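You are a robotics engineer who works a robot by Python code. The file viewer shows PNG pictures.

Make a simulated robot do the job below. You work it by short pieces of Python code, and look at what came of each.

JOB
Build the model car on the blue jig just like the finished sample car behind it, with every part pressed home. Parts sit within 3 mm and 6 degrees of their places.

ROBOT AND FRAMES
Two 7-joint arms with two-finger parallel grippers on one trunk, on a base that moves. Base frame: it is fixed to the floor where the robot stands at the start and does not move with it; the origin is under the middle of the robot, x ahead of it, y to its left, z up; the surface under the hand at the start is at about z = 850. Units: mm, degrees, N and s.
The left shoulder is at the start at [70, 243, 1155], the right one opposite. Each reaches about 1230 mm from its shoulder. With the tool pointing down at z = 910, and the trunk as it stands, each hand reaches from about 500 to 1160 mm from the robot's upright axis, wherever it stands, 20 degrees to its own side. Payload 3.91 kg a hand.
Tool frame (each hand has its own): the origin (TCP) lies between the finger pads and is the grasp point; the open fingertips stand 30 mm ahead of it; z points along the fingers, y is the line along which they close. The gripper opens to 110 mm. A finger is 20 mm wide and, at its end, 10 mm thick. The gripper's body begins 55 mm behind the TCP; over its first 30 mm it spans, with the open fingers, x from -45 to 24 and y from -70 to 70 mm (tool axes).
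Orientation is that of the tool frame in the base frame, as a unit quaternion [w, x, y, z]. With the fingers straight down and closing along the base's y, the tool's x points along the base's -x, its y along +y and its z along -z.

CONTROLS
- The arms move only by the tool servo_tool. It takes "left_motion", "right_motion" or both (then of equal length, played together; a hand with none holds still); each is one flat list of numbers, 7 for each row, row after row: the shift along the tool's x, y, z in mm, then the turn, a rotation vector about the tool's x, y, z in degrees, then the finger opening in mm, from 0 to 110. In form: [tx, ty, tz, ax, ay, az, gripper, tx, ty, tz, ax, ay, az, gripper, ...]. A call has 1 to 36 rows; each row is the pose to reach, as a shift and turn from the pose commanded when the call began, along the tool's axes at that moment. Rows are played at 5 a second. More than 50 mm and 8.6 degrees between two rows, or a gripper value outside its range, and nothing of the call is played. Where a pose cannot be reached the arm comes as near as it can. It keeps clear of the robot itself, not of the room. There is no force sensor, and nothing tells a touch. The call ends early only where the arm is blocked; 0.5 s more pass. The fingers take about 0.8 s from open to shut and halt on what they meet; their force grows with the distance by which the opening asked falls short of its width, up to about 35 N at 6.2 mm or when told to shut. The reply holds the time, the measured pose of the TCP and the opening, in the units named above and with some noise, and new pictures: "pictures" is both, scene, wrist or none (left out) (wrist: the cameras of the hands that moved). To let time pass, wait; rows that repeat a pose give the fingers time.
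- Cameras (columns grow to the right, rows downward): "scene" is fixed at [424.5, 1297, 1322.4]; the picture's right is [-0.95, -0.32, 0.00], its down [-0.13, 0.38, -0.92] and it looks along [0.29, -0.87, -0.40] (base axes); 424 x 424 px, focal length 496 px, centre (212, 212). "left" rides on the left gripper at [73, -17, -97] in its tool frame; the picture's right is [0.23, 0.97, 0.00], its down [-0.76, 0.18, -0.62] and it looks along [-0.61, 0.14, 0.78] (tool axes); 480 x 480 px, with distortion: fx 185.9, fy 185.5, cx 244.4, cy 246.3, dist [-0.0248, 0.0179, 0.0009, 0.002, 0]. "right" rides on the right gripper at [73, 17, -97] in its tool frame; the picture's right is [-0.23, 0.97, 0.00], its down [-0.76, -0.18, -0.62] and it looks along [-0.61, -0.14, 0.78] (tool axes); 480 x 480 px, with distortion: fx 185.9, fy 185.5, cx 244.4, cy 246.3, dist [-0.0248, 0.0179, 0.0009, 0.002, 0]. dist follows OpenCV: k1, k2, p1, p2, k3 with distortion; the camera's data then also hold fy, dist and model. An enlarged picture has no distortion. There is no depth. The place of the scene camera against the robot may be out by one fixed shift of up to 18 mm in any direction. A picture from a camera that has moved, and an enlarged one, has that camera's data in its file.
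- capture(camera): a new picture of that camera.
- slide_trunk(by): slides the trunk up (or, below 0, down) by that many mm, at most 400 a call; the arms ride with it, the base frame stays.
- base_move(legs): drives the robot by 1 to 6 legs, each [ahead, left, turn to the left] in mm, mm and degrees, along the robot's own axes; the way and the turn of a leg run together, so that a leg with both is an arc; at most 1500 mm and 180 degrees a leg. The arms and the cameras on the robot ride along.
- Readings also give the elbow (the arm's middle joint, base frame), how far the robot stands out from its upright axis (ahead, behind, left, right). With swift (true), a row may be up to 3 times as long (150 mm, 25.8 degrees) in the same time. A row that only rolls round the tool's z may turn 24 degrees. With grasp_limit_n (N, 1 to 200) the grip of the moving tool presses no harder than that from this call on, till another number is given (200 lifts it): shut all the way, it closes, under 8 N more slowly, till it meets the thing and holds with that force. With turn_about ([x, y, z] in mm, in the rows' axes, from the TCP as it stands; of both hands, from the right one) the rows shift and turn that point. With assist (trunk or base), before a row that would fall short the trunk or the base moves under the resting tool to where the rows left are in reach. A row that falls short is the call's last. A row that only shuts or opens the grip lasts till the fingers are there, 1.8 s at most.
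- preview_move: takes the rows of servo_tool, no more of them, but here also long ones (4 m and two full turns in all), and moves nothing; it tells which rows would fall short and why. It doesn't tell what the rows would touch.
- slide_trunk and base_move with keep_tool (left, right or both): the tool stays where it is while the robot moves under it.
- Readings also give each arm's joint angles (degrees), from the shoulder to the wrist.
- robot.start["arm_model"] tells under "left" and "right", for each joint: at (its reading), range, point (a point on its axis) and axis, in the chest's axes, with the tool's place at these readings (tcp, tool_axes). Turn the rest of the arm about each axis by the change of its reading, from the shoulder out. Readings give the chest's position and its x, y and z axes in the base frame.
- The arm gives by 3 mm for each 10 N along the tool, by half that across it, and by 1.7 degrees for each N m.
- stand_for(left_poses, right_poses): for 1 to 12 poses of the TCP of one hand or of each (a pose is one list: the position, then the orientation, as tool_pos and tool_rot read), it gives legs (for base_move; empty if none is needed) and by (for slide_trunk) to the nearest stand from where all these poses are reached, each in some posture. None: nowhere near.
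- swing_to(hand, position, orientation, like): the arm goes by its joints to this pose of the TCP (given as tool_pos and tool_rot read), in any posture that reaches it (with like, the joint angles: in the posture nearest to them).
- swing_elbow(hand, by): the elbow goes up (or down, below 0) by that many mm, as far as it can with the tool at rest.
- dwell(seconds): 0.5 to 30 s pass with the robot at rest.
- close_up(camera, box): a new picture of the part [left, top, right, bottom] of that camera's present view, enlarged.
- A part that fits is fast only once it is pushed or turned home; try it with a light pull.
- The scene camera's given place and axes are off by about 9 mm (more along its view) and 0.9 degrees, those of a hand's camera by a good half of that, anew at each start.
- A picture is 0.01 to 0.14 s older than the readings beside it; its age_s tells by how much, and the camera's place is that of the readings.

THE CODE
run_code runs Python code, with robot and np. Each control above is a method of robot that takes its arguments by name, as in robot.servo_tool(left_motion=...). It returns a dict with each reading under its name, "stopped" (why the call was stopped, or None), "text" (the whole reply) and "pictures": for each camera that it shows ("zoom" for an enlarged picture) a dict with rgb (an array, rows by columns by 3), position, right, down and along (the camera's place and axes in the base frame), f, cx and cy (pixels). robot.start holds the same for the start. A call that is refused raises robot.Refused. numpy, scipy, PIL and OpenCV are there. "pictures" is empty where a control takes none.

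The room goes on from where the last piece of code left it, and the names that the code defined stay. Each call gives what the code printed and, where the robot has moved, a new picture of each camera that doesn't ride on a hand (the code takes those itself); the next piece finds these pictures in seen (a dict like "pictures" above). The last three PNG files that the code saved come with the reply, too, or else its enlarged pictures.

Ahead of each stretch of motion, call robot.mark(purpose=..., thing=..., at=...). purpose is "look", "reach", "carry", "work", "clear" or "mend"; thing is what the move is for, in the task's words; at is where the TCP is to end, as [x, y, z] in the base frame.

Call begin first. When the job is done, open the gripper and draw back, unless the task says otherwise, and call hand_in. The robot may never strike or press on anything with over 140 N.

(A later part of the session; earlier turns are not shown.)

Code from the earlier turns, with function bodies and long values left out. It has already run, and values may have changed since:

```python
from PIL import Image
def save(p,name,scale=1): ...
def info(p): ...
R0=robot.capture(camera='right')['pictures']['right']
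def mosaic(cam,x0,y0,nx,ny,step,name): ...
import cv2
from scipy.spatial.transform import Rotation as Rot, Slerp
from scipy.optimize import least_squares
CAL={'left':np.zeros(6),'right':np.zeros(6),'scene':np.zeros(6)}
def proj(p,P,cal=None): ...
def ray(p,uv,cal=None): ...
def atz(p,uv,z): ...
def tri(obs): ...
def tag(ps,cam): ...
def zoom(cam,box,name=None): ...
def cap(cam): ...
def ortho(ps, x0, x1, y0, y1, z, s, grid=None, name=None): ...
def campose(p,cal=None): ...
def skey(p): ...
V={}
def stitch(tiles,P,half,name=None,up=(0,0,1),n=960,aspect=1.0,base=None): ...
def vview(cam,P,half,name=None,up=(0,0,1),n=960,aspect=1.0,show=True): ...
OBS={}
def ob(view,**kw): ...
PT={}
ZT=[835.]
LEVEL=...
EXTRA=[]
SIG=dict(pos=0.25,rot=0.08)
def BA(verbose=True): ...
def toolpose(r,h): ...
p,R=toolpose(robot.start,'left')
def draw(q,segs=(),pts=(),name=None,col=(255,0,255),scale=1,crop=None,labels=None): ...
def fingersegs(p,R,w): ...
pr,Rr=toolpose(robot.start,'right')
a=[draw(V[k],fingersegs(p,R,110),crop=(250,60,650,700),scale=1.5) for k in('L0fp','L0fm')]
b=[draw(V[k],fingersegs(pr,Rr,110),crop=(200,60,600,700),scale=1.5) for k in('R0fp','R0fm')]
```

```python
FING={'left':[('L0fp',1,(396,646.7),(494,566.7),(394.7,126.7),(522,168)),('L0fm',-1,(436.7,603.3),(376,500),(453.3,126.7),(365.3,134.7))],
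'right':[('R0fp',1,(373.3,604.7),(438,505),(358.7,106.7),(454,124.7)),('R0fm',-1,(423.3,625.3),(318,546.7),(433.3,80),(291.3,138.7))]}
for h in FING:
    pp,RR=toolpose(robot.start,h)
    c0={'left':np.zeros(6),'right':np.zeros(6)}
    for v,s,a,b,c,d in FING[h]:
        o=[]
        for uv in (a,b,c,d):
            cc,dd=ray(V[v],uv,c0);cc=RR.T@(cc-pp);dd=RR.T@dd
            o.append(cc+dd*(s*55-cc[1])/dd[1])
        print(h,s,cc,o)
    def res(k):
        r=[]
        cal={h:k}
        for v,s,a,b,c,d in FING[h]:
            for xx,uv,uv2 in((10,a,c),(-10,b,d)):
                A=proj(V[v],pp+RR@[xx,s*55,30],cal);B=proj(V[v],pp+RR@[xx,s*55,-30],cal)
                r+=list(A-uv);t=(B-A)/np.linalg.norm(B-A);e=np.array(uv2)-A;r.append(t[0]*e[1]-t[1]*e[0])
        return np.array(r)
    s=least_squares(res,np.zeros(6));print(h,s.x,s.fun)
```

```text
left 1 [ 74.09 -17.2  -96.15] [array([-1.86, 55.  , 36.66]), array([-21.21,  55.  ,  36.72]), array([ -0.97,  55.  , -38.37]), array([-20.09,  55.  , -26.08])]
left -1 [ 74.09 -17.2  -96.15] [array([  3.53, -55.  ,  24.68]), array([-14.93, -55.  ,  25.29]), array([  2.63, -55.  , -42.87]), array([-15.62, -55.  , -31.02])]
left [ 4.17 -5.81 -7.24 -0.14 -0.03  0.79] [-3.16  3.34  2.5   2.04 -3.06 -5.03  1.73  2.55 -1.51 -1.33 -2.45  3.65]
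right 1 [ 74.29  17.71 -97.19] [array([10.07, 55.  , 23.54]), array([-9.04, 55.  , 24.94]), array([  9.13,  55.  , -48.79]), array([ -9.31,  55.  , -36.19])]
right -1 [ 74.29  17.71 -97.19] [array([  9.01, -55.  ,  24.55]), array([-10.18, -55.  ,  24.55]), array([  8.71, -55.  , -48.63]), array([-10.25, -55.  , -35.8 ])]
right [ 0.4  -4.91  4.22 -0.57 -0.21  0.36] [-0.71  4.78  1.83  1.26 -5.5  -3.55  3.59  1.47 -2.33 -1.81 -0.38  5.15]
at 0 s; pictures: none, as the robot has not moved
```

```python
def fing_res(cal,zt,P):
    r=[]
    for h in FING:
        pp,RR=toolpose(robot.start,h)
        c={h:cal[h]}
        for v,s,a,b,cc,d in FING[h]:
            for xx,uv,uv2 in((9.6,a,cc),(-9.6,b,d)):
                A=proj(V[v],pp+RR@[xx,s*55.2,29.7],c);B=proj(V[v],pp+RR@[xx,s*55.2,-30],c)
                r+=list(A-uv);t=(B-A)/np.linalg.norm(B-A);e=np.array(uv2)-A;r.append(t[0]*e[1]-t[1]*e[0])
    return np.array(r)/5
EXTRA[:]=[fing_res]
BA(1)
print(fing_res(CAL,0,0)*5)
for k in('pinF','pinR','sFL','sNL','chFR','chRR','chRL'):print(k,PT[k])
q=vview('scene',p+[0,0,110],130,'S0grip',aspect=1.3,n=900,show=False)
def box(c,R,lo,hi):
    P=np.array([[x,y,z] for x in(lo[0],hi[0]) for y in(lo[1],hi[1]) for z in(lo[2],hi[2])],float)@np.array(R).T+c
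    return [P[[0,1,3,2,0]],P[[4,5,7,6,4]],P[[0,4]],P[[1,5]],P[[2,6]],P[[3,7]]]
draw(q,fingersegs(p,R,110)+box(p,R,[-45,-70,-85],[24,70,-55]),pts=[p,p+R@[73,-17,-97],p+R@[0,0,-135],p+R@[0,0,-190]],name='a.png')
q=vview('scene',pr+[0,0,80],130,'S0gripR',aspect=1.2,n=700,show=False)
draw(q,fingersegs(pr,Rr,110)+box(pr,Rr,[-45,-70,-85],[24,70,-55]),pts=[pr,pr+Rr@[73,17,-97],pr+Rr@[0,0,-135],pr+Rr@[0,0,-190]],name='b.png');
```

```text
left [ 3.87 -4.52 -7.92  0.3   0.05  0.67] +- [0.45 0.58 0.65 0.18 0.15 0.13]
right [-0.19 -3.3   2.84 -0.06  0.02  0.23] +- [0.51 0.62 0.6  0.23 0.2  0.13]
scene [  1.86  -5.78 -15.84   1.25   0.36  -0.3 ] +- [2.57 1.7  3.69 0.08 0.13 0.15]
('left', np.float64(466.1), np.float64(470.6), np.float64(1239.2)) [-0.01 -0.02 -0.02 -0.01  0.02 -0.02] +- 
('right', np.float64(665.1), np.float64(-16.6), np.float64(1302.5)) [ 0.01  0.01  0.02  0.01 -0.01  0.  ] +- 
zt 851.3860788429567 1.7930011300537643 cost 26.755475328114066 90
hoodNR [713.84 290.74 859.81] {'L0mid': 1.3, 'S0mid': 4.6, 'R0b': 1.8}
[-0.64 -0.76  1.92  0.33 -3.73 -1.04 -0.54  1.46 -2.39 -0.48  0.33 -0.14  3.25  2.48  2.    2.26 -2.74 -0.99  0.23  1.65 -0.43  0.38  2.26  1.03]
pinF [565.21 296.21 901.76]
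pinR [526.45 359.65 901.78]
sFL [565.13 404.1  861.57]
sNL [495.24 388.36 861.6 ]
chFR [843.78 715.96 865.  ]
chRR [735.87 661.11 865.  ]
chRL [685.88 759.15 864.96]
at 0 s; pictures: a.png, b.png
```

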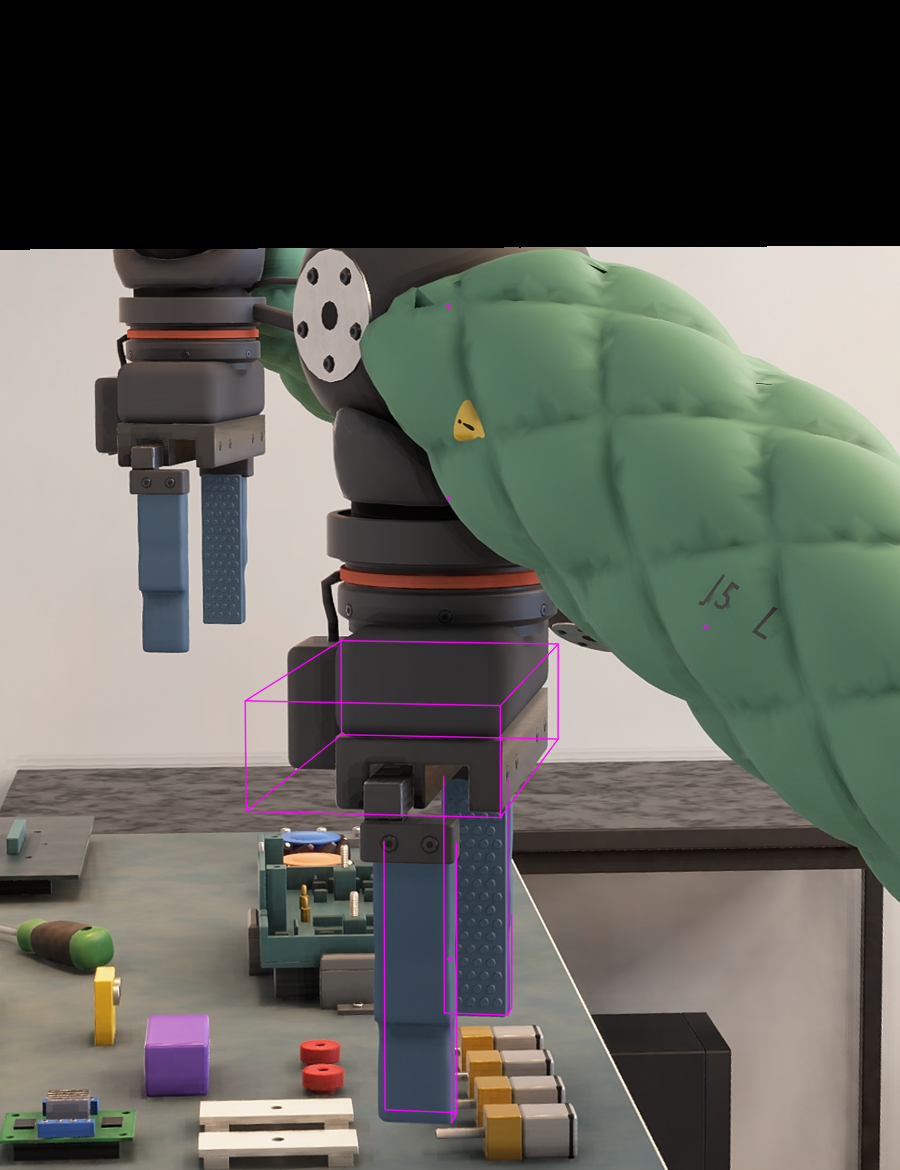

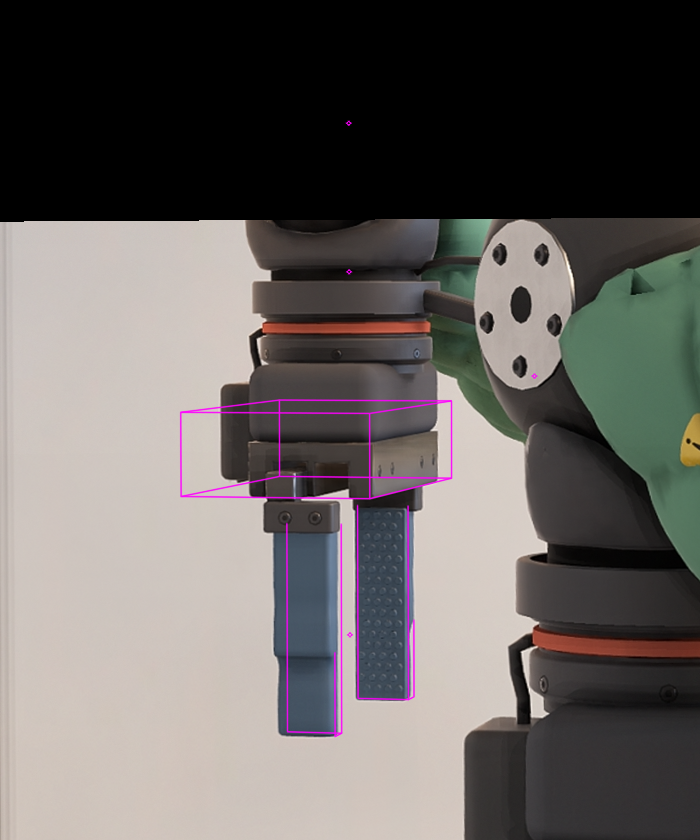

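```python
def Rz(a):
    a=np.radians(a);return np.array([[np.cos(a),-np.sin(a),0],[np.sin(a),np.cos(a),0],[0,0,1]])
q=vview('scene',[775,730,865],75,'S0chM',aspect=0.7,n=1280)
q=vview('scene',[855,775,865],55,'S0chF',aspect=0.85,n=1000)
q=vview('scene',[675,690,865],55,'S0chR',aspect=0.85,n=1000)
```

```text
at 0 s; pictures: S0chM.png, S0chF.png, S0chR.png
```

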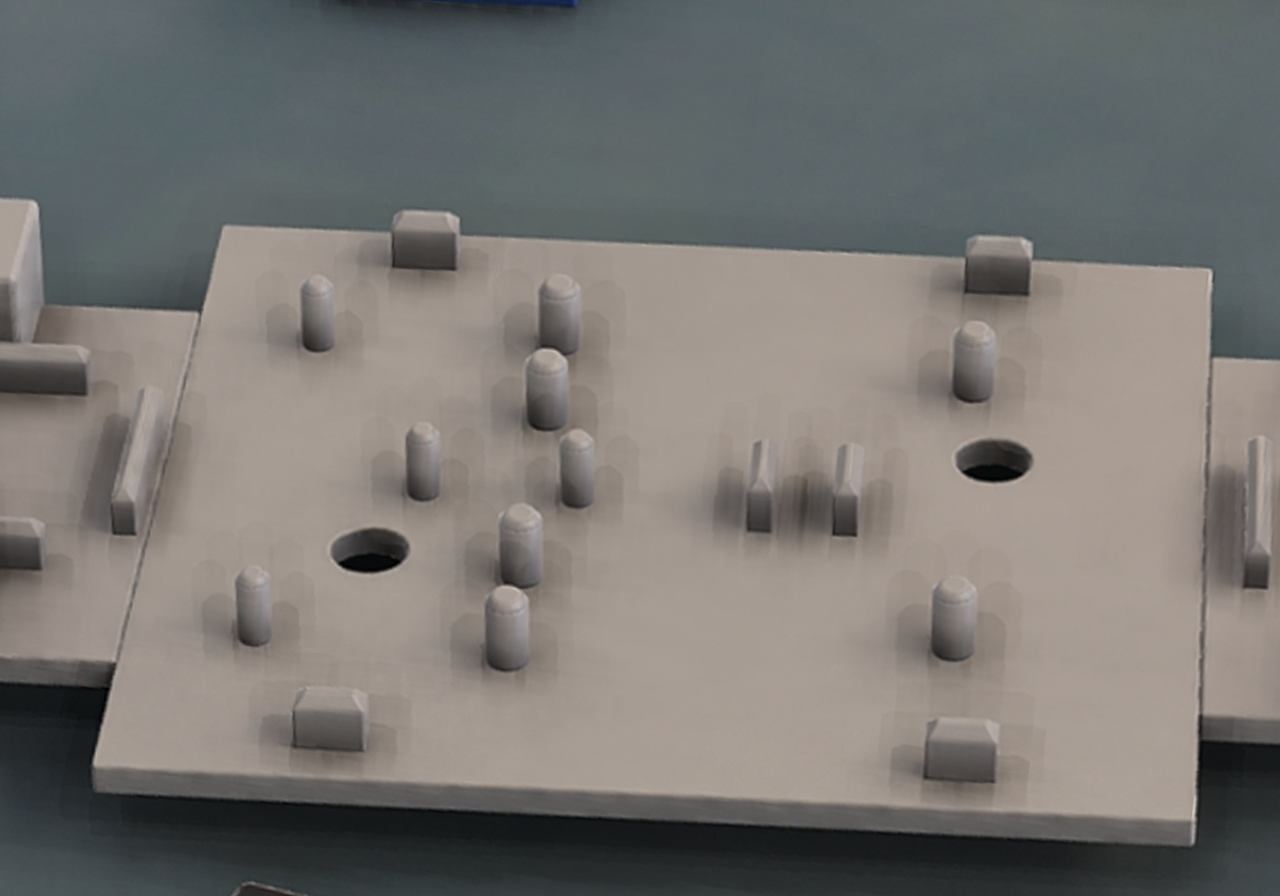

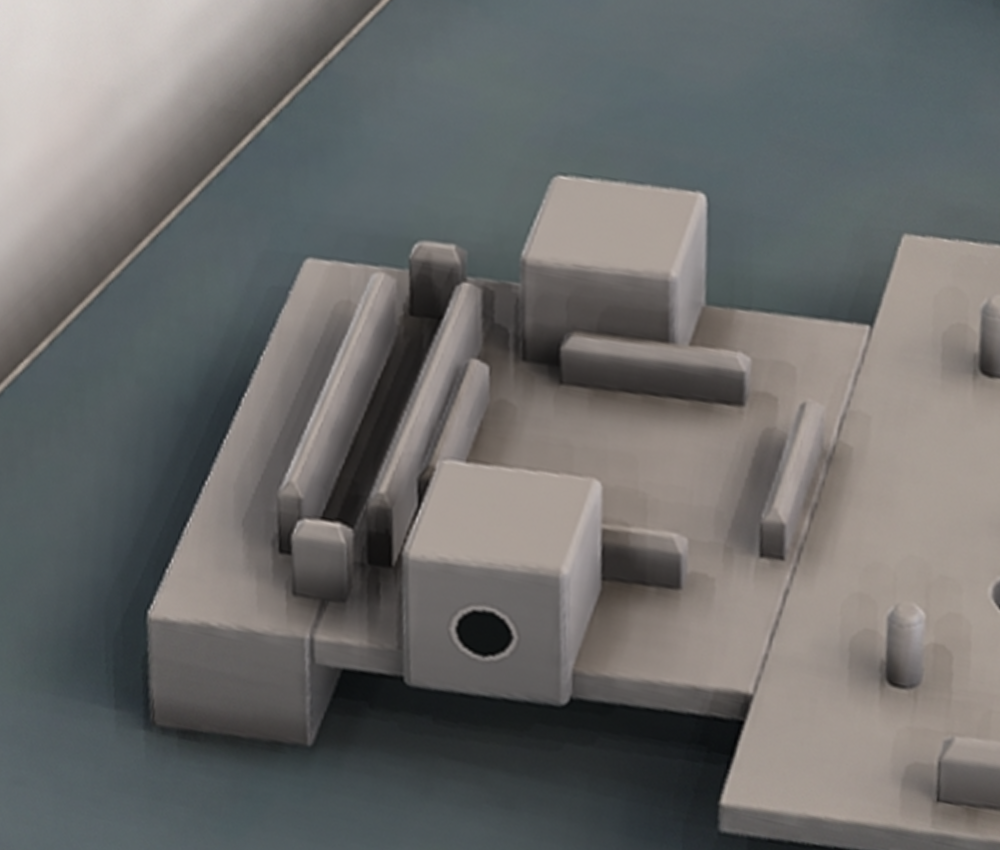

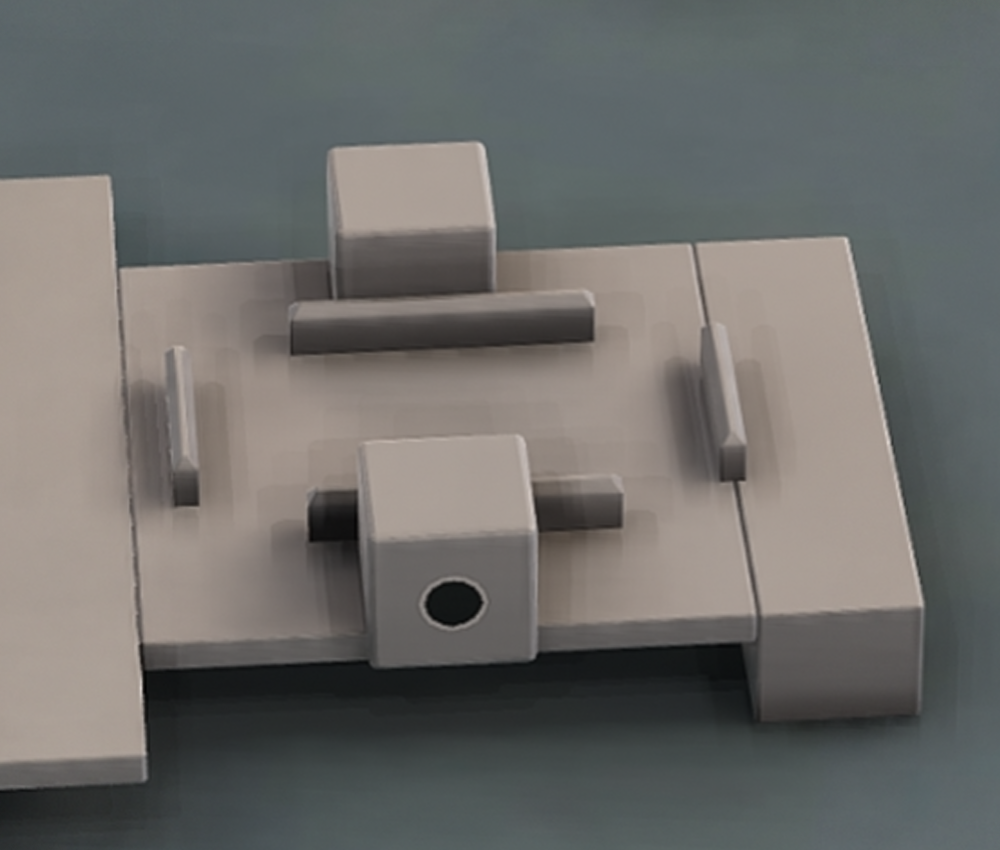

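```python
ob('S0chM',chFR=(223,226),chRR=(1212,269),chRL=(1195,822),chFL=(94,768))
OBS['chFL']['S0ch']=np.array([415,399.])
del OBS['chFL']
zc=865.0
q=V['S0chM']
cn=np.array([atz(q,u,zc) for u in[(223,226),(1212,269),(1195,822),(94,768)]])
ctr=cn.mean(0);d=(cn[0]+cn[3]-cn[1]-cn[2]);yaw=np.degrees(np.arctan2(d[1],d[0]))
print(ctr,yaw,(cn-ctr)@Rz(yaw))
CH0=(ctr,Rz(yaw))
def loc(q,uv,F,z=0): return (atz(q,uv,F[0][2]+z)-F[0])@F[1]
def onpl(q,uv,F,ax,val):
    c,d=ray(q,uv);c=(c-F[0])@F[1];d=d@F[1];return c+d*(val-c[ax])/d[ax]
for n,uv in dict(holeF=(370,550),holeR=(994,460),dashR=(318,341),dashL=(254,635),s1=(560,342),s2=(547,418),s3=(521,575),s4=(507,658),g1=(423,490),g2=(577,497),b1=(973,390),b2=(953,648),
  tFR1=(394,268),tFR2=(456,270),tRR1=(966,293),tRR2=(1029,295),tFL1=(295,747),tFL2=(364,750),tRL1=(925,779),tRL2=(995,782),r1a=(748,530),r1b=(771,531),r2a=(833,535),r2b=(857,536)).items():
    print(n,loc(q,uv,CH0))
print('tops',onpl(q,(507,592),CH0,1,30),onpl(q,(254,570),CH0,1,30),onpl(q,(761,482),CH0,1,6),onpl(q,(960,722),CH0,1,45.5),onpl(q,(1194,846),CH0,1,55))
q=V['S0chF']
for n,uv in dict(eFR=(306,259),eFL=(150,618),eL=(315,624),nR=(869,324),nL=(751,694),radA1=(279,552),radA2=(290,553),radB1=(368,564),radB2=(391,566),radL1=(294,596),radL2=(347,600),radR1=(411,316),engR1=(562,384),engR2=(745,404),engL2=(681,588),engB1=(761,557),engB2=(784,559),blkR1=(525,358)).items():
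    print(n,loc(q,uv,CH0))
for yy in(38,40,42):print([onpl(q,uv,CH0,1,yy) for uv in[(484,633),(405,560),(566,574),(568,705),(405,685)]])
print(onpl(q,(311,745),CH0,1,34))
q=V['S0chR']
for n,uv in dict(eRR=(847,237),eRL=(923,606),eL=(756,614),batR1=(292,355),batR2=(593,339),batL1=(310,542),batL2=(622,527),batF1=(175,506),batF2=(198,505),batB1=(722,480),batB2=(745,479),blkR1=(335,297)).items():
    print(n,loc(q,uv,CH0))
for yy in(38,40,42):print([onpl(q,uv,CH0,1,yy) for uv in[(453,603),(371,541),(536,531),(535,660),(372,668),(420,603),(487,603)]])
print(onpl(q,(919,714),CH0,1,34))
```

```text
[764.81 737.59 865.  ] 27.057470551784984 [[ 60.49 -55.11   0.  ]
 [-60.69 -55.15   0.  ]
 [-60.31  55.15   0.  ]
 [ 60.51  55.11   0.  ]]
holeF [34.86 11.61  0.  ]
holeR [-35.83 -12.24   0.  ]
dashR [ 45.88 -30.8    0.  ]
dashL [46.07 29.1   0.  ]
s1 [ 16.96 -32.9    0.  ]
s2 [ 17.04 -16.72   0.  ]
s3 [17.12 15.13  0.  ]
s4 [17.19 31.17  0.  ]
g1 [30.06 -0.82  0.  ]
g2 [12.1  -0.84  0.  ]
b1 [-32.78 -26.62   0.  ]
b2 [-32.67  25.27   0.  ]
tFR1 [ 38.54 -47.42   0.  ]
tFR2 [ 30.97 -47.58   0.  ]
tRR1 [-31.08 -47.46   0.  ]
tRR2 [-38.7  -47.63   0.  ]
tFL1 [38.94 49.54  0.  ]
tFL2 [31.28 49.48  0.  ]
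tRL1 [-30.66  49.8    0.  ]
tRL2 [-38.34  49.73   0.  ]
r1a [-8.12  4.18  0.  ]
r1b [-10.77   4.17   0.  ]
r2a [-17.94   4.39   0.  ]
r2b [-20.71   4.37   0.  ]
tops [17.21 30.    8.3 ] [45.65 30.    9.69] [-9.66  6.    8.1 ] [-34.2   45.5    4.81] [-60.35  55.    -3.42]
eFR [125.98 -35.8    0.  ]
eFL [125.89  35.69   0.  ]
eL [108.54  33.04   0.  ]
nR [ 61.14 -36.16   0.  ]
nL [61.09 35.56  0.  ]
radA1 [115.38  20.99   0.  ]
radA2 [114.18  20.92   0.  ]
radB1 [105.54  21.14   0.  ]
radB2 [103.05  20.98   0.  ]
radL1 [111.91  28.55   0.  ]
radL2 [106.23  28.07   0.  ]
radR1 [111.72 -26.86   0.  ]
engR1 [ 92.32 -17.06   0.  ]
engR2 [ 71.76 -17.48   0.  ]
engL2 [71.92 18.38  0.  ]
engB1 [64.64 10.94  0.  ]
engB2 [62.16 10.78  0.  ]
blkR1 [ 97.42 -21.27   0.  ]
[array([89.13, 38.  ,  5.3 ]), array([97.54, 38.  , 13.38]), array([80.41, 38.  , 14.17]), array([80.11, 38.  , -2.64]), array([97.65, 38.  , -2.76])]
[array([88.69, 40.  ,  6.78]), array([97.07, 40.  , 14.83]), array([80.  , 40.  , 15.62]), array([79.7 , 40.  , -1.13]), array([97.19, 40.  , -1.26])]
[array([88.25, 42.  ,  8.25]), array([96.61, 42.  , 16.29]), array([79.59, 42.  , 17.07]), array([79.29, 42.  ,  0.37]), array([96.72, 42.  ,  0.25])]
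[108.97  34.   -15.33]
eRR [-144.07  -35.65    0.  ]
eRL [-143.81   35.45    0.  ]
eL [-125.96   35.46    0.  ]
batR1 [-79.59 -16.92   0.  ]
batR2 [-113.33  -17.41    0.  ]
batL1 [-79.52  18.71   0.  ]
batL2 [-113.24   18.62    0.  ]
batF1 [-65.33  10.92   0.  ]
batF2 [-67.82  10.93   0.  ]
batB1 [-124.9    10.78    0.  ]
batB2 [-127.41   10.79    0.  ]
blkR1 [-85.08 -28.07   0.  ]
[array([-93.54,  38.  ,   5.21]), array([-84.98,  38.  ,  13.75]), array([-102.27,   38.  ,   14.05]), array([-102.21,   38.  ,   -2.79]), array([-84.92,  38.  ,  -2.82]), array([-90.06,  38.  ,   5.41]), array([-97.12,  38.  ,   5.  ])]
[array([-93.39,  40.  ,   6.69]), array([-84.86,  40.  ,  15.2 ]), array([-102.1,   40. ,   15.5]), array([-102.04,   40.  ,   -1.29]), array([-84.8 ,  40.  ,  -1.32]), array([-89.92,  40.  ,   6.89]), array([-96.97,  40.  ,   6.48])]
[array([-93.25,  42.  ,   8.17]), array([-84.75,  42.  ,  16.66]), array([-101.93,   42.  ,   16.95]), array([-101.87,   42.  ,    0.21]), array([-84.69,  42.  ,   0.18]), array([-89.79,  42.  ,   8.37]), array([-96.81,  42.  ,   7.96])]
[-144.07   34.    -15.53]
at 0 s; pictures: none, as the robot has not moved
```

```python
AM=robot.start['arm_model']
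LAST={k:v for k,v in robot.start.items() if k not in('pictures','arm_model')}
def rv(v): return Rot.from_rotvec(np.radians(v)).as_matrix()
def lg(R): return np.degrees(Rot.from_matrix(R).as_rotvec())
def quat(R):
    q=Rot.from_matrix(R).as_quat();return [float(q[3]),float(q[0]),float(q[1]),float(q[2])]
def fk(h,q,dz=0):
    m=AM[h];R=np.eye(3);t=np.zeros(3);pts=[];axs=[]
    for i in range(7):
        a=np.array(m['axis'][i]);a=a/np.linalg.norm(a);pt=np.array(m['point'][i])
        pts.append(R@pt+t);axs.append(R@a)
        Ri=rv(a*(q[i]-m['at'][i]));t=t+R@(pt-Ri@pt);R=R@Ri
    C=np.array(LAST['chest axes']).T;c=np.array(LAST['chest position'])+[0,0,dz]
    T=np.array(m['tool_axes']).T;U,_,Vt=np.linalg.svd(C@R@T)
    return C@(R@np.array(m['tcp'])+t)+c,U@Vt,np.array(pts)@C.T+c,np.array(axs)@C.T
def ik(h,p,R,q0,dz=0,it=60):
    q=np.array(q0,float);rg=np.array(AM[h]['range'])
    for _ in range(it):
        pp,RR,pts,axs=fk(h,q,dz)
        e=np.r_[p-pp,np.radians(lg(R@RR.T))*300]
        if np.linalg.norm(e)<0.3:break
        J=np.vstack([np.cross(axs,pp-pts).T,axs.T*300])
        w=np.ones(7)
        for _2 in range(3):
            Jw=J*w;dq=w*(Jw.T@np.linalg.solve(Jw@Jw.T+np.eye(6)*100,e))
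            bad=((q>=rg[:,1]-1e-6)&(dq>0))|((q<=rg[:,0]+1e-6)&(dq<0))
            if not bad.any():break
            w[bad]=0
        dq=np.degrees(dq);dq*=min(1,15/max(np.abs(dq).max(),1e-9))
        q=np.clip(q+dq,rg[:,0],rg[:,1])
    return q,np.linalg.norm(e)
def TD(cam_dir,tilt=0,side=0):
    # tool pointing down, its x (camera side) toward heading cam_dir; tilt>0 leans the hand toward the camera side
    R=Rz(cam_dir)@np.diag([1.,-1,-1])
    return R@rv([0,-tilt,0])@rv([side,0,0])
CMD={h:[toolpose(robot.start,h)[0],TD(180),110.] for h in('left','right')}
def path(h,wps,start=None,acc=0.3):
    # wps: dicts p,R,g,v (mm per row cap),r (corner radius at this waypoint)
    p0,R0,g0=start or CMD[h]
    P=[np.array(p0,float)];Rs=[R0];G=[g0];Vv=[];Rr=[0]
    for w in wps:
        P.append(np.array(w.get('p',P[-1]),float));Rs.append(w.get('R',Rs[-1]));G.append(w.get('g',G[-1]));Vv.append(w.get('v',46));Rr.append(w.get('r',25))
    n=len(wps)
    L=[max(np.linalg.norm(P[i+1]-P[i]),np.linalg.norm(lg(Rs[i+1]@Rs[i].T))*46/8.0,abs(G[i+1]-G[i])*0.5,1e-3) for i in range(n)]
    S=np.r_[0,np.cumsum(L)]
    rad=[0]+[min(Rr[i],L[i-1]*0.5,L[i]*0.5) for i in range(1,n)]+[0]
    def ramp(s,r):
        if r<1e-6:return max(s,0.)
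        return 0. if s<-r else (s if s>r else (s+r)**2/(4*r))
    def pose(s):
        pp=P[0].copy();R=Rs[0];g=G[0]
        for i in range(n):
            u=(ramp(s-S[i],rad[i])-ramp(s-S[i+1],rad[i+1]))/L[i]
            if u<=0:break
            pp=pp+u*(P[i+1]-P[i]);R=rv(u*lg(Rs[i+1]@Rs[i].T))@R;g+=u*(G[i+1]-G[i])
        return pp,R,g
    ss=np.linspace(0,S[-1],800);ds=ss[1]
    vm=np.array([Vv[min(np.searchsorted(S,s,'right')-1,n-1)] for s in ss],float)
    for i in range(1,n):
        a=(P[i]-P[i-1])/L[i-1];b=(P[i+1]-P[i])/L[i];dv=np.linalg.norm(a-b)
        if dv>0.2:
            m=np.abs(ss-S[i])<=rad[i]+ds;vm[m]=np.minimum(vm[m],max(np.sqrt(acc*46*1.5*2*max(rad[i],1)/dv),4))
    A=acc*46;vm[0]=vm[-1]=min(3,vm[0],vm[-1])
    for i in range(1,len(ss)):vm[i]=min(vm[i],np.sqrt(vm[i-1]**2+2*A*ds))
    for i in range(len(ss)-2,-1,-1):vm[i]=min(vm[i],np.sqrt(vm[i+1]**2+2*A*ds))
    T=np.r_[0,np.cumsum(ds/(0.5*(vm[1:]+vm[:-1])))]
    N=max(1,int(np.ceil(T[-1]-1e-6)))
    return [pose(np.interp(T[-1]*(k+1)/N,T,ss)) for k in range(N)]
def rows(h,poses):
    p0,R0,_=CMD[h];o=[]
    for p,R,g in poses:o+=[float(x) for x in np.r_[R0.T@(p-p0),lg(R0.T@R),np.clip(g,0,110)]]
    return o
def sim(h,poses,q=None,dz=0):
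    q=np.array(LAST[h+'_joint angles'] if q is None else q,float);out=[]
    for p,R,g in poses:
        q,e=ik(h,p,R,q,dz);out.append((q,e))
    return out
def preview(h,poses):
    if len(poses)>36: poses=[poses[int(i)] for i in np.linspace(0,len(poses)-1,36)]
    return robot.preview_move(**{h+'_motion':rows(h,poses)})['text']
LOG=[]
def upd(r):
    for k,v in r.items():
        if k not in('pictures',):LAST[k]=v
    LOG.append({k:v for k,v in r.items() if k!='pictures'})
def meas(h): return toolpose(LAST,h)
def report(h):
    p,R=meas(h);c=CMD[h]
    print(h,'t',LAST['time_s'],'pos',p,'d',p-c[0],'drot',lg(R@c[1].T),'grip',LAST[h+'_gripper_width'],'q',LAST[h+'_joint angles'],'elb',LAST[h+'_elbow'])
def play(left=None,right=None,**kw):
    M={h:list(ps) for h,ps in(('left',left),('right',right)) if ps}
    N=max(len(v) for v in M.values())
    for h in M:M[h]+= [M[h][-1]]*(N-len(M[h]))
    for a in range(0,N,36):
        r=robot.servo_tool(**{h+'_motion':rows(h,M[h][a:a+36]) for h in M},**kw)
        upd(r)
        for h in M:CMD[h]=list(M[h][min(a+36,N)-1])
        if r['stopped'] or 'short' in r['text']:
            print('!!',r['text']);break
    for h in M:report(h)
    return r
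def go(h,wps,**kw): return play(**{h:path(h,wps)},**kw)
def grip(h,g,**kw): return play(**{h:[(CMD[h][0],CMD[h][1],g)]},**kw)
for h in('left','right'):
    pp,RR,_,_=fk(h,LAST[h+'_joint angles']);print(pp,lg(RR@TD(180).T))
JIG=((PT['pinF']+PT['pinR'])/2,None)
d=PT['pinF']-PT['pinR'];jy=np.degrees(np.arctan2(d[1],d[0])-np.arctan2(24,70));print(JIG[0],jy,np.linalg.norm(d))
g=CH0[0]+CH0[1]@[-14.4,0,31.5]
for cd in(27-90,27+90):
    ps=path('left',[dict(p=g+[0,0,90],R=TD(cd),g=30),dict(p=g)])
    s=sim('left',ps);print(len(ps),s[-1]);print(preview('left',ps))
    ps2=path('left',[dict(p=g+[0,0,120]),dict(p=JIG[0]+[0,0,100],R=TD(cd-104.4)),dict(p=JIG[0]+[0,0,30])],start=ps[-1])
    s2=sim('left',ps2,s[-1][0]);print(len(ps2),s2[-1],fk('left',s2[-1][0])[2][3])
```

```text
[ 530.47  484.   1150.07] [ 0.23 -0.37  0.04]
[ 729.55  -39.23 1213.29] [ 0.07 -0.43 -0.04]
[545.83 327.93 901.77] -77.49790090769518 74.34711121593482
21 (array([ 47.99,  68.28, -39.46,  80.67,  73.99, -97.81, 121.71]), np.float64(0.05960974293330349))
every row is in reach
23 (array([  45.81,   65.81,  -44.16,  133.04,   80.49, -104.31,   71.66]), np.float64(0.09453186346661237)) [ 264.92  725.3  1004.36]
14 (array([ 48.81,  68.64, -40.83,  80.68,  74.57, -97.32, -58.14]), np.float64(0.06160089297715641))
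every row is in reach
23 (array([  46.75,   66.21,  -45.31,  133.04,   80.72, -103.73, -108.25]), np.float64(0.09450482374218137)) [ 264.95  726.77 1009.16]
at 0 s; pictures: scene
```

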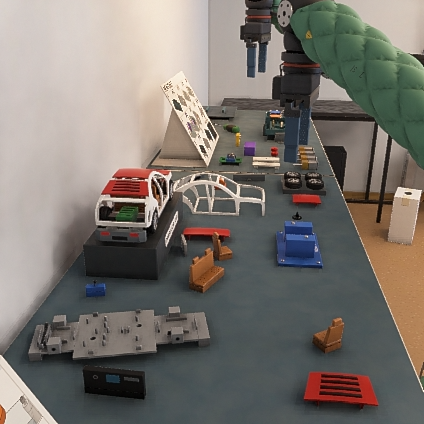

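```python
g=CH0[0]+CH0[1]@[-14.4,0,31.5]
robot.mark(purpose='reach',thing='chassis',at=[float(x) for x in g])
r=go('left',[dict(p=g+[0,0,110],R=TD(117.06),g=24)])
print(r['text'])
b=cap('left');print(info({k:v for k,v in b.items() if k!='r'}))
p,R=meas('left');print(R.T@(b['position']-p),R.T@b['right'],R.T@b['down'],R.T@b['along'])
save(b,'a.png',2)
```

```text
left t 3.7 pos [ 750.2  729.3 1007.8] d [-1.79 -1.74  1.3 ] drot [-0.08  0.31 -0.09] grip 24.3 q [57.7, 70.1, -40.3, 83.2, 76.6, -106.9, -56.6] elb [259.6, 745.4, 1067.8]
time_s: 3.7
left_tool_pos: [750.2, 729.3, 1007.8]
left_tool_rot: [-0.002, 0.523, 0.853, -0.002]
left_gripper_width: 24.3
left_joint angles: [57.7, 70.1, -40.3, 83.2, 76.6, -106.9, -56.6]
left_elbow: [259.6, 745.4, 1067.8]
right_tool_pos: [739.0, -34.9, 1204.7]
right_tool_rot: [-0.001, 0.0, 1.0, -0.001]
right_gripper_width: 110.0
right_joint angles: [91.5, 27.3, -64.5, 99.4, -84.4, 115.4, -106.4]
right_elbow: [564.3, -459.9, 1184.5]
left joints allow a turn about the tool's z of: [110.0, -230.0]
trunk travel left (down, up): [-600.0, 340.0]
robot x, y, heading: [-3.5, 2.4, -0.3]
stands out: [812.0, 270.0, 832.0, 548.0]
chest position: [11.1, 3.2, 1155.0]
chest axes: [[1.0, 0.0, -0.0095], [0.0, 1.0, -0.0037], [0.0095, 0.0037, 0.9999]]
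{'position': array([ 701.3,  788. , 1104.6]), 'right': array([ 0.76,  0.65, -0.  ]), 'down': array([ 0.51, -0.6 ,  0.62]), 'along': array([ 0.4 , -0.48, -0.78]), 'f': 185.9, 'cx': 244.4, 'cy': 246.3, 'fy': 185.5, 'dist': array([-0.02,  0.02,  0.  ,  0.  ,  0.  ]), 'model': 'radial', 'age_s': 0.014, 'cam': 'left'}
[ 74.62 -17.49 -96.61] [ 0.23  0.97 -0.  ] [-0.76  0.18 -0.62] [-0.61  0.14  0.78]
at 4 s; pictures: scene, a.png
```

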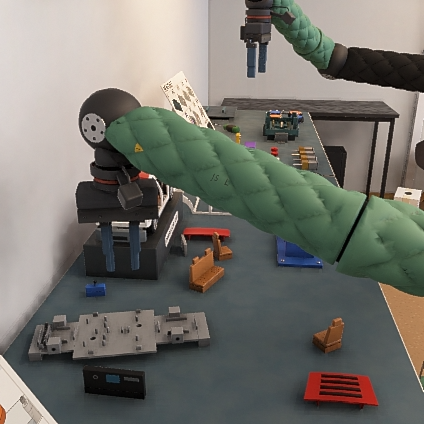

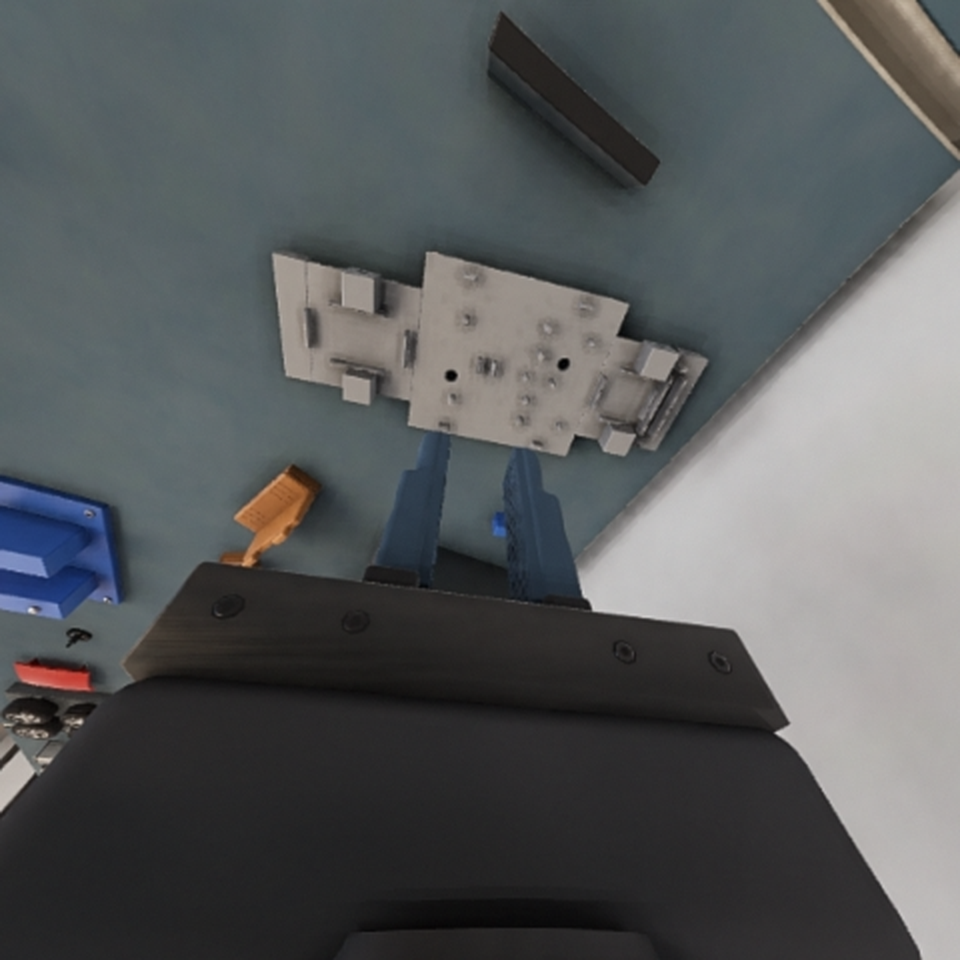

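```python
rr=cap('right');pr,Rr=meas('right');print(rr['position'],Rr.T@(rr['position']-pr),R0['position'],rr['along']*1000,R0['along']*1000)
up=tuple(CH0[1]@[0,-1,0])
vview('left',CH0[0],85,'L1ch',up=up,aspect=0.8,n=1200)
vview('left',[730,835,870],70,'L1dash',up=(0,0,1),aspect=0.8,n=800)
vview('left',[600,400,870],170,'L1jig',up=(0,0,1),aspect=0.6,n=1200)
```

```text
[ 665.   -16.9 1302.1] [ 74.19  17.81 -97.29] [ 665.1  -16.6 1302.5] [ 605.3 -143.7 -782.9] [ 606.1 -142.7 -782.5]
at 4 s; pictures: L1ch.png, L1dash.png, L1jig.png
```

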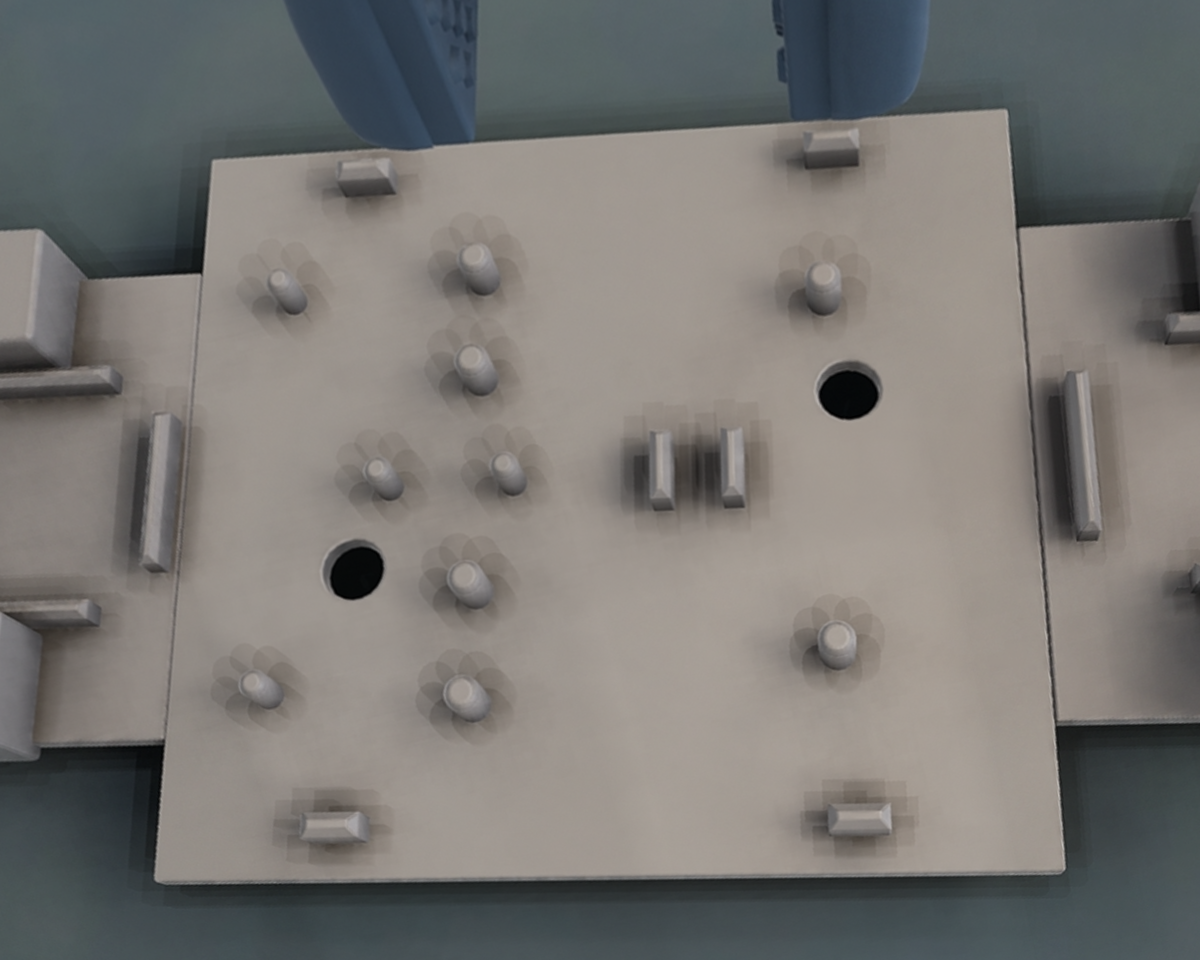

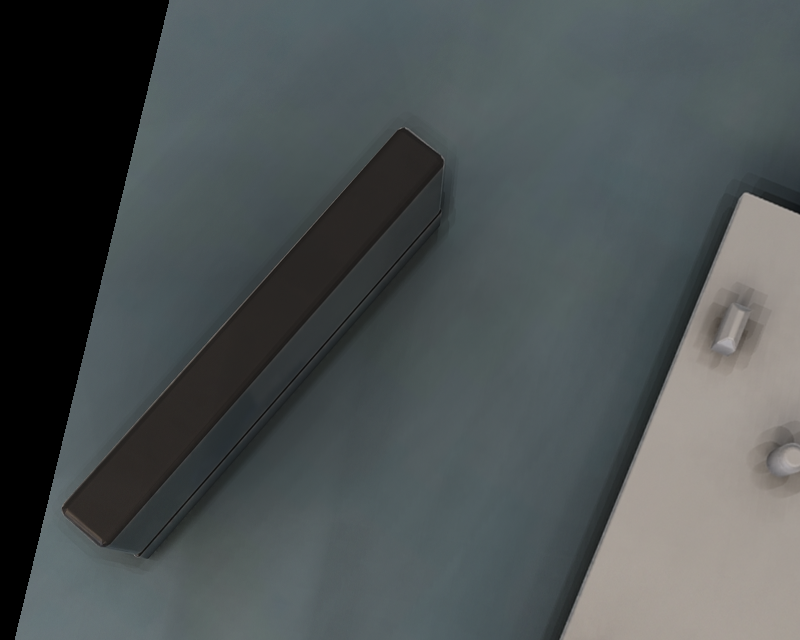

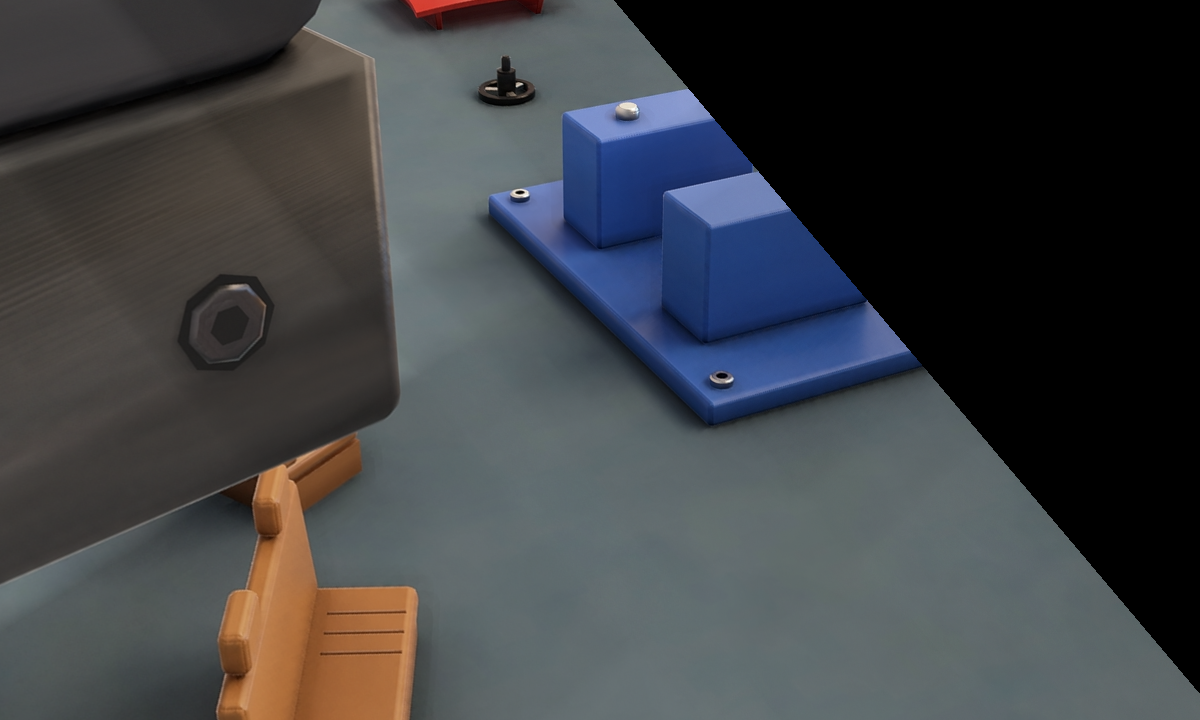

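```python
ob('L1ch',chFR=(212,159),chRR=(1006,109),chRL=(1065,873),chFL=(155,882),hF=(353,570),hR=(849,389),dashR=(279,278),dashL=(253,684),s1=(474,255),s2=(470,356),s3=(463,574),s4=(460,691),g1=(377,467),g2=(504,462),b1=(823,273),b2=(838,637))
ob('S0chM',chFL=(94,768),hF=(370,550),hR=(994,460),dashR=(317,279),dashL=(254,570),s1=(560,280),s2=(547,354),s3=(520,509),s4=(507,592),g1=(423,427),g2=(577,434),b1=(973,326),b2=(955,582))
ob('L1jig',pinF=(627,106),sFR=(520,192),sFL=(722,375),stw=(505,57),bg6=(405,612),T_jigFL=(711,425))
ob('S0jig',T_jigFL=(325,671))
del OBS['hoodNR']['S0mid']
LEVEL[5]=['chFR','chRR','chRL','chFL','hF','hR'];LEVEL.append(['dashR','dashL','s1','s2','s3','s4','g1','g2','b1','b2'])
V['S0chM']['sig']=2.0
BA(1)
cn=np.array([PT[k] for k in('chFR','chRR','chRL','chFL')])
ctr=cn.mean(0);d=(cn[0]+cn[3]-cn[1]-cn[2]);yaw=np.degrees(np.arctan2(d[1],d[0]));CH0=(ctr,Rz(yaw));print(ctr,yaw)
for k in['chFR','chRR','chRL','chFL','hF','hR','dashR','dashL','s1','s2','s3','s4','g1','g2','b1','b2']:print(k,(PT[k]-ctr)@CH0[1])
print(PT['pinF'],PT['pinR'])
p,R=meas('left')
q=vview('left',p+R@[0,0,5],40,'L1f',up=-R[:,2],n=800,aspect=1.0,show=False);draw(q,fingersegs(p,R,24),name='a.png')
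q=vview('scene',p+R@[0,0,-20],70,'S1f',n=800,aspect=1.0,show=False);draw(q,fingersegs(p,R,24),name='b.png');
```

```text
left [ 3.61 -4.51 -7.84  0.31  0.15  0.69] +- [0.35 0.44 0.61 0.11 0.09 0.11]
right [-0.17 -3.44  2.88 -0.13  0.02  0.25] +- [0.42 0.54 0.57 0.19 0.14 0.11]
scene [  1.71  -5.71 -16.79   1.24   0.34  -0.28] +- [1.57 1.12 1.23 0.06 0.1  0.08]
('left', np.float64(466.1), np.float64(470.6), np.float64(1239.2)) [ 0.   -0.01  0.04 -0.03 -0.02 -0.03] +- 
('left', np.float64(701.3), np.float64(788.0), np.float64(1104.6)) [-0.01 -0.01 -0.06  0.06 -0.    0.01] +- 
('right', np.float64(665.1), np.float64(-16.6), np.float64(1302.5)) [ 0.01  0.02  0.02  0.01 -0.02 -0.  ] +- 
zt 851.348232156167 0.8667023585477979 cost 26.464565168128452 138
labBR [830.87 320.38 880.15] {'L0mid': 1.3, 'S0mid': 2.6, 'R0b': 0.4}
[765.25 738.31 864.97] 26.894088089468994
chFR [ 60.63 -55.16   0.  ]
chRR [-60.5  -55.22   0.01]
chRL [-60.58  55.22  -0.  ]
chFL [60.45 55.16 -0.01]
hF [34.86 11.9   0.03]
hR [-35.85 -12.25   0.01]
dashR [ 45.51 -29.74   9.49]
dashL [45.4  30.11  9.52]
s1 [ 16.73 -31.71   9.52]
s2 [ 16.86 -16.06   9.5 ]
s3 [16.97 15.72  9.52]
s4 [16.9  31.79  9.51]
g1 [29.63 -0.06  9.47]
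g2 [11.75 -0.04  9.47]
b1 [-32.75 -25.99   9.51]
b2 [-32.91  25.87   9.52]
[565.51 296.47 901.61] [526.71 359.92 901.59]
at 4 s; pictures: a.png, b.png
```

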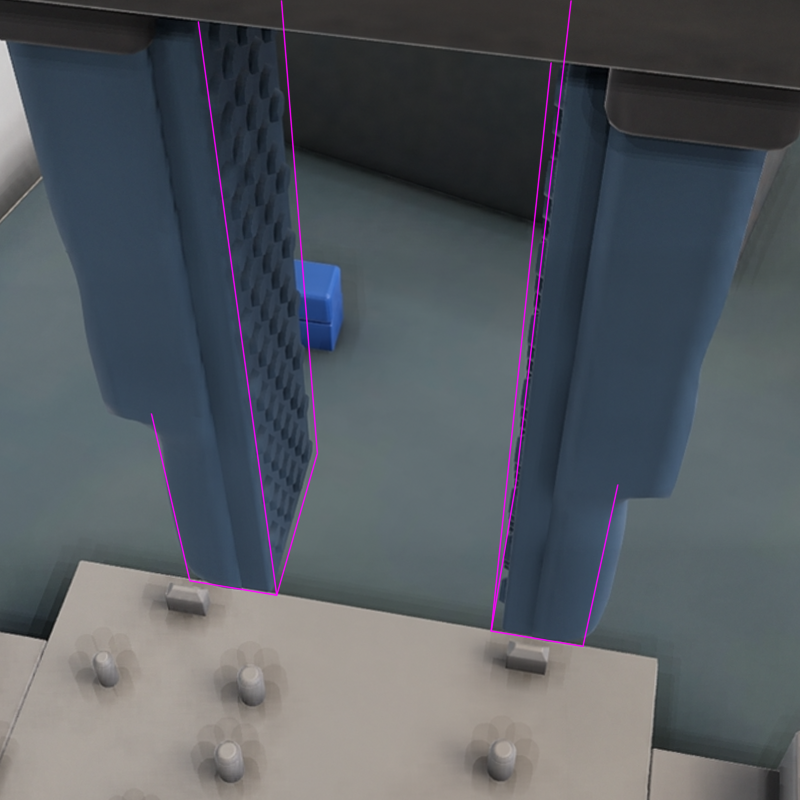

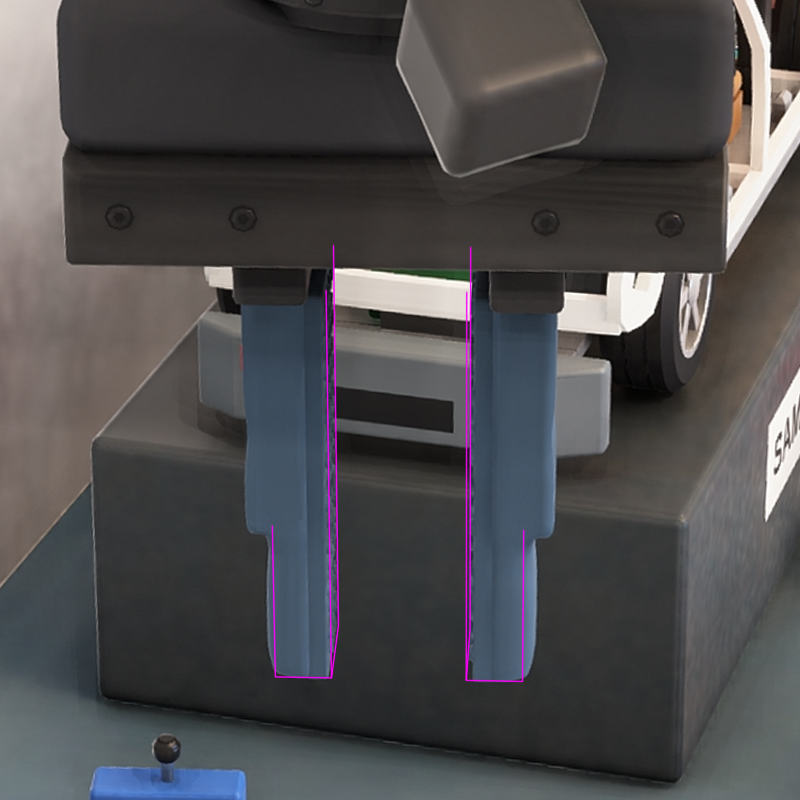

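```python
FC=[]  # (hand, view, tool pose, tool point, uv)
pL1,RL1=meas('left')
for P_,uv in(((9.6,12.9,29.7),(273,594)),((-9.6,12.9,29.7),(315,455)),((9.6,-12.9,29.7),(505,633))):FC.append(('left','L1f',(pL1,RL1),P_,uv))
def fing_res(cal,zt,P):
    r=[]
    for h in FING:
        pp,RR=toolpose(robot.start,h)
        c={h:cal[h]}
        for v,s,a,b,cc,d in FING[h]:
            for xx,uv,uv2 in((9.6,a,cc),(-9.6,b,d)):
                A=proj(V[v],pp+RR@[xx,s*55.9,29.7],c);B=proj(V[v],pp+RR@[xx,s*55.9,-30],c)
                r+=list(A-uv);t=(B-A)/np.linalg.norm(B-A);e=np.array(uv2)-A;r.append(t[0]*e[1]-t[1]*e[0])
    for h,v,(pp,RR),P_,uv in FC: r+=list(proj(V[v],pp+RR@np.array(P_),{h:cal[h]})-uv)
    return np.array(r)/5
EXTRA[:]=[fing_res]
BA(1);print(fing_res(CAL,0,0)*5)
def chframe():
    cn=np.array([PT[k] for k in('chFR','chRR','chRL','chFL')])
    ctr=cn.mean(0);d=(cn[0]+cn[3]-cn[1]-cn[2]);yaw=np.degrees(np.arctan2(d[1],d[0]));return (ctr,Rz(yaw)),yaw
CH0,yaw=chframe();print(CH0[0],yaw)
ra=loc(V['L1ch'],(661,466),CH0,7.8);rb=loc(V['L1ch'],(733,464),CH0,7.8);print(ra,rb)
OFF={h:[np.zeros(3),np.zeros(3)] for h in('left','right')}
def setoff(h,a=1.0):
    p,R=meas(h);c=CMD[h]
    OFF[h]=[OFF[h][0]*(1-a)+a*(p-c[0]),OFF[h][1]*(1-a)+a*lg(R@c[1].T)]
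def W(h,p,R=None,**kw):
    d=dict(p=np.array(p,float)-OFF[h][0],**kw)
    if R is not None:d['R']=rv(-OFF[h][1])@R
    return d
setoff('left')
g=CH0[0]+CH0[1]@[(ra[0]+rb[0])/2,0,31.5]
print(g)
go('left',[W('left',g+[0,0,25],TD(yaw+90),g=19),W('left',g,v=14)])
p,R=meas('left');print('err',p-g,lg(R@TD(yaw+90).T))
q=vview('left',CH0[0],80,'L2ch',up=up,aspect=0.8,n=1200,show=False);draw(q,fingersegs(p,R,19),pts=[PT[k] for k in['chFR','chRR','chRL','chFL','hF','hR','dashR','dashL','s1','s2','s3','s4','g1','g2','b1','b2']],name='a.png')
q=vview('scene',p+R@[0,0,25],40,'S2f',n=800,aspect=0.8,show=False);draw(q,fingersegs(p,R,19),name='b.png');
```

```text
left [ 3.78 -4.27 -9.64  0.28  0.17  0.73] +- [0.32 0.39 0.6  0.11 0.09 0.11]
right [-0.04 -3.29  1.16 -0.15 -0.04  0.26] +- [0.42 0.54 0.57 0.18 0.14 0.1 ]
scene [  1.82  -6.97 -19.23   1.22   0.35  -0.27] +- [1.54 1.09 1.22 0.06 0.1  0.08]
('left', np.float64(466.1), np.float64(470.6), np.float64(1239.2)) [ 0.01  0.02  0.03 -0.02 -0.03 -0.02] +- 
('left', np.float64(701.3), np.float64(788.0), np.float64(1104.6)) [-0.02 -0.03 -0.07  0.06  0.01  0.01] +- 
('right', np.float64(665.1), np.float64(-16.6), np.float64(1302.5)) [ 0.01  0.01  0.03  0.01 -0.02 -0.01] +- 
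zt 852.4435133417638 0.8199820445421698 cost 28.958548102542107 144
labBR [830.55 320.43 881.27] {'L0mid': 1.3, 'S0mid': 2.6, 'R0b': 0.3}
[ 0.6   0.62  1.75  0.46 -1.52 -0.19  1.57  0.23 -3.87  2.19  0.25 -2.58  2.95  2.19  1.24  1.16 -1.84 -0.24 -0.09  1.01  0.55  1.18  2.78  0.23 -0.86 -2.48
 -3.98  1.76 -5.09 -3.66]
[765.03 739.01 866.18] 26.866192770488137
[-9.86  0.84  7.8 ] [-19.72   0.97   7.8 ]
[751.83 732.33 897.68]
left t 5.7 pos [751.5 731.6 897.5] d [-2.12 -2.47  1.12] drot [0.16 0.04 0.12] grip 19.2 q [49.0, 70.3, -41.3, 82.9, 75.7, -96.7, -57.0] elb [242.3, 743.5, 1042.0]
err [-0.33 -0.73 -0.18] [ 0.23 -0.28  0.2 ]
at 6 s; pictures: scene, a.png, b.png
```

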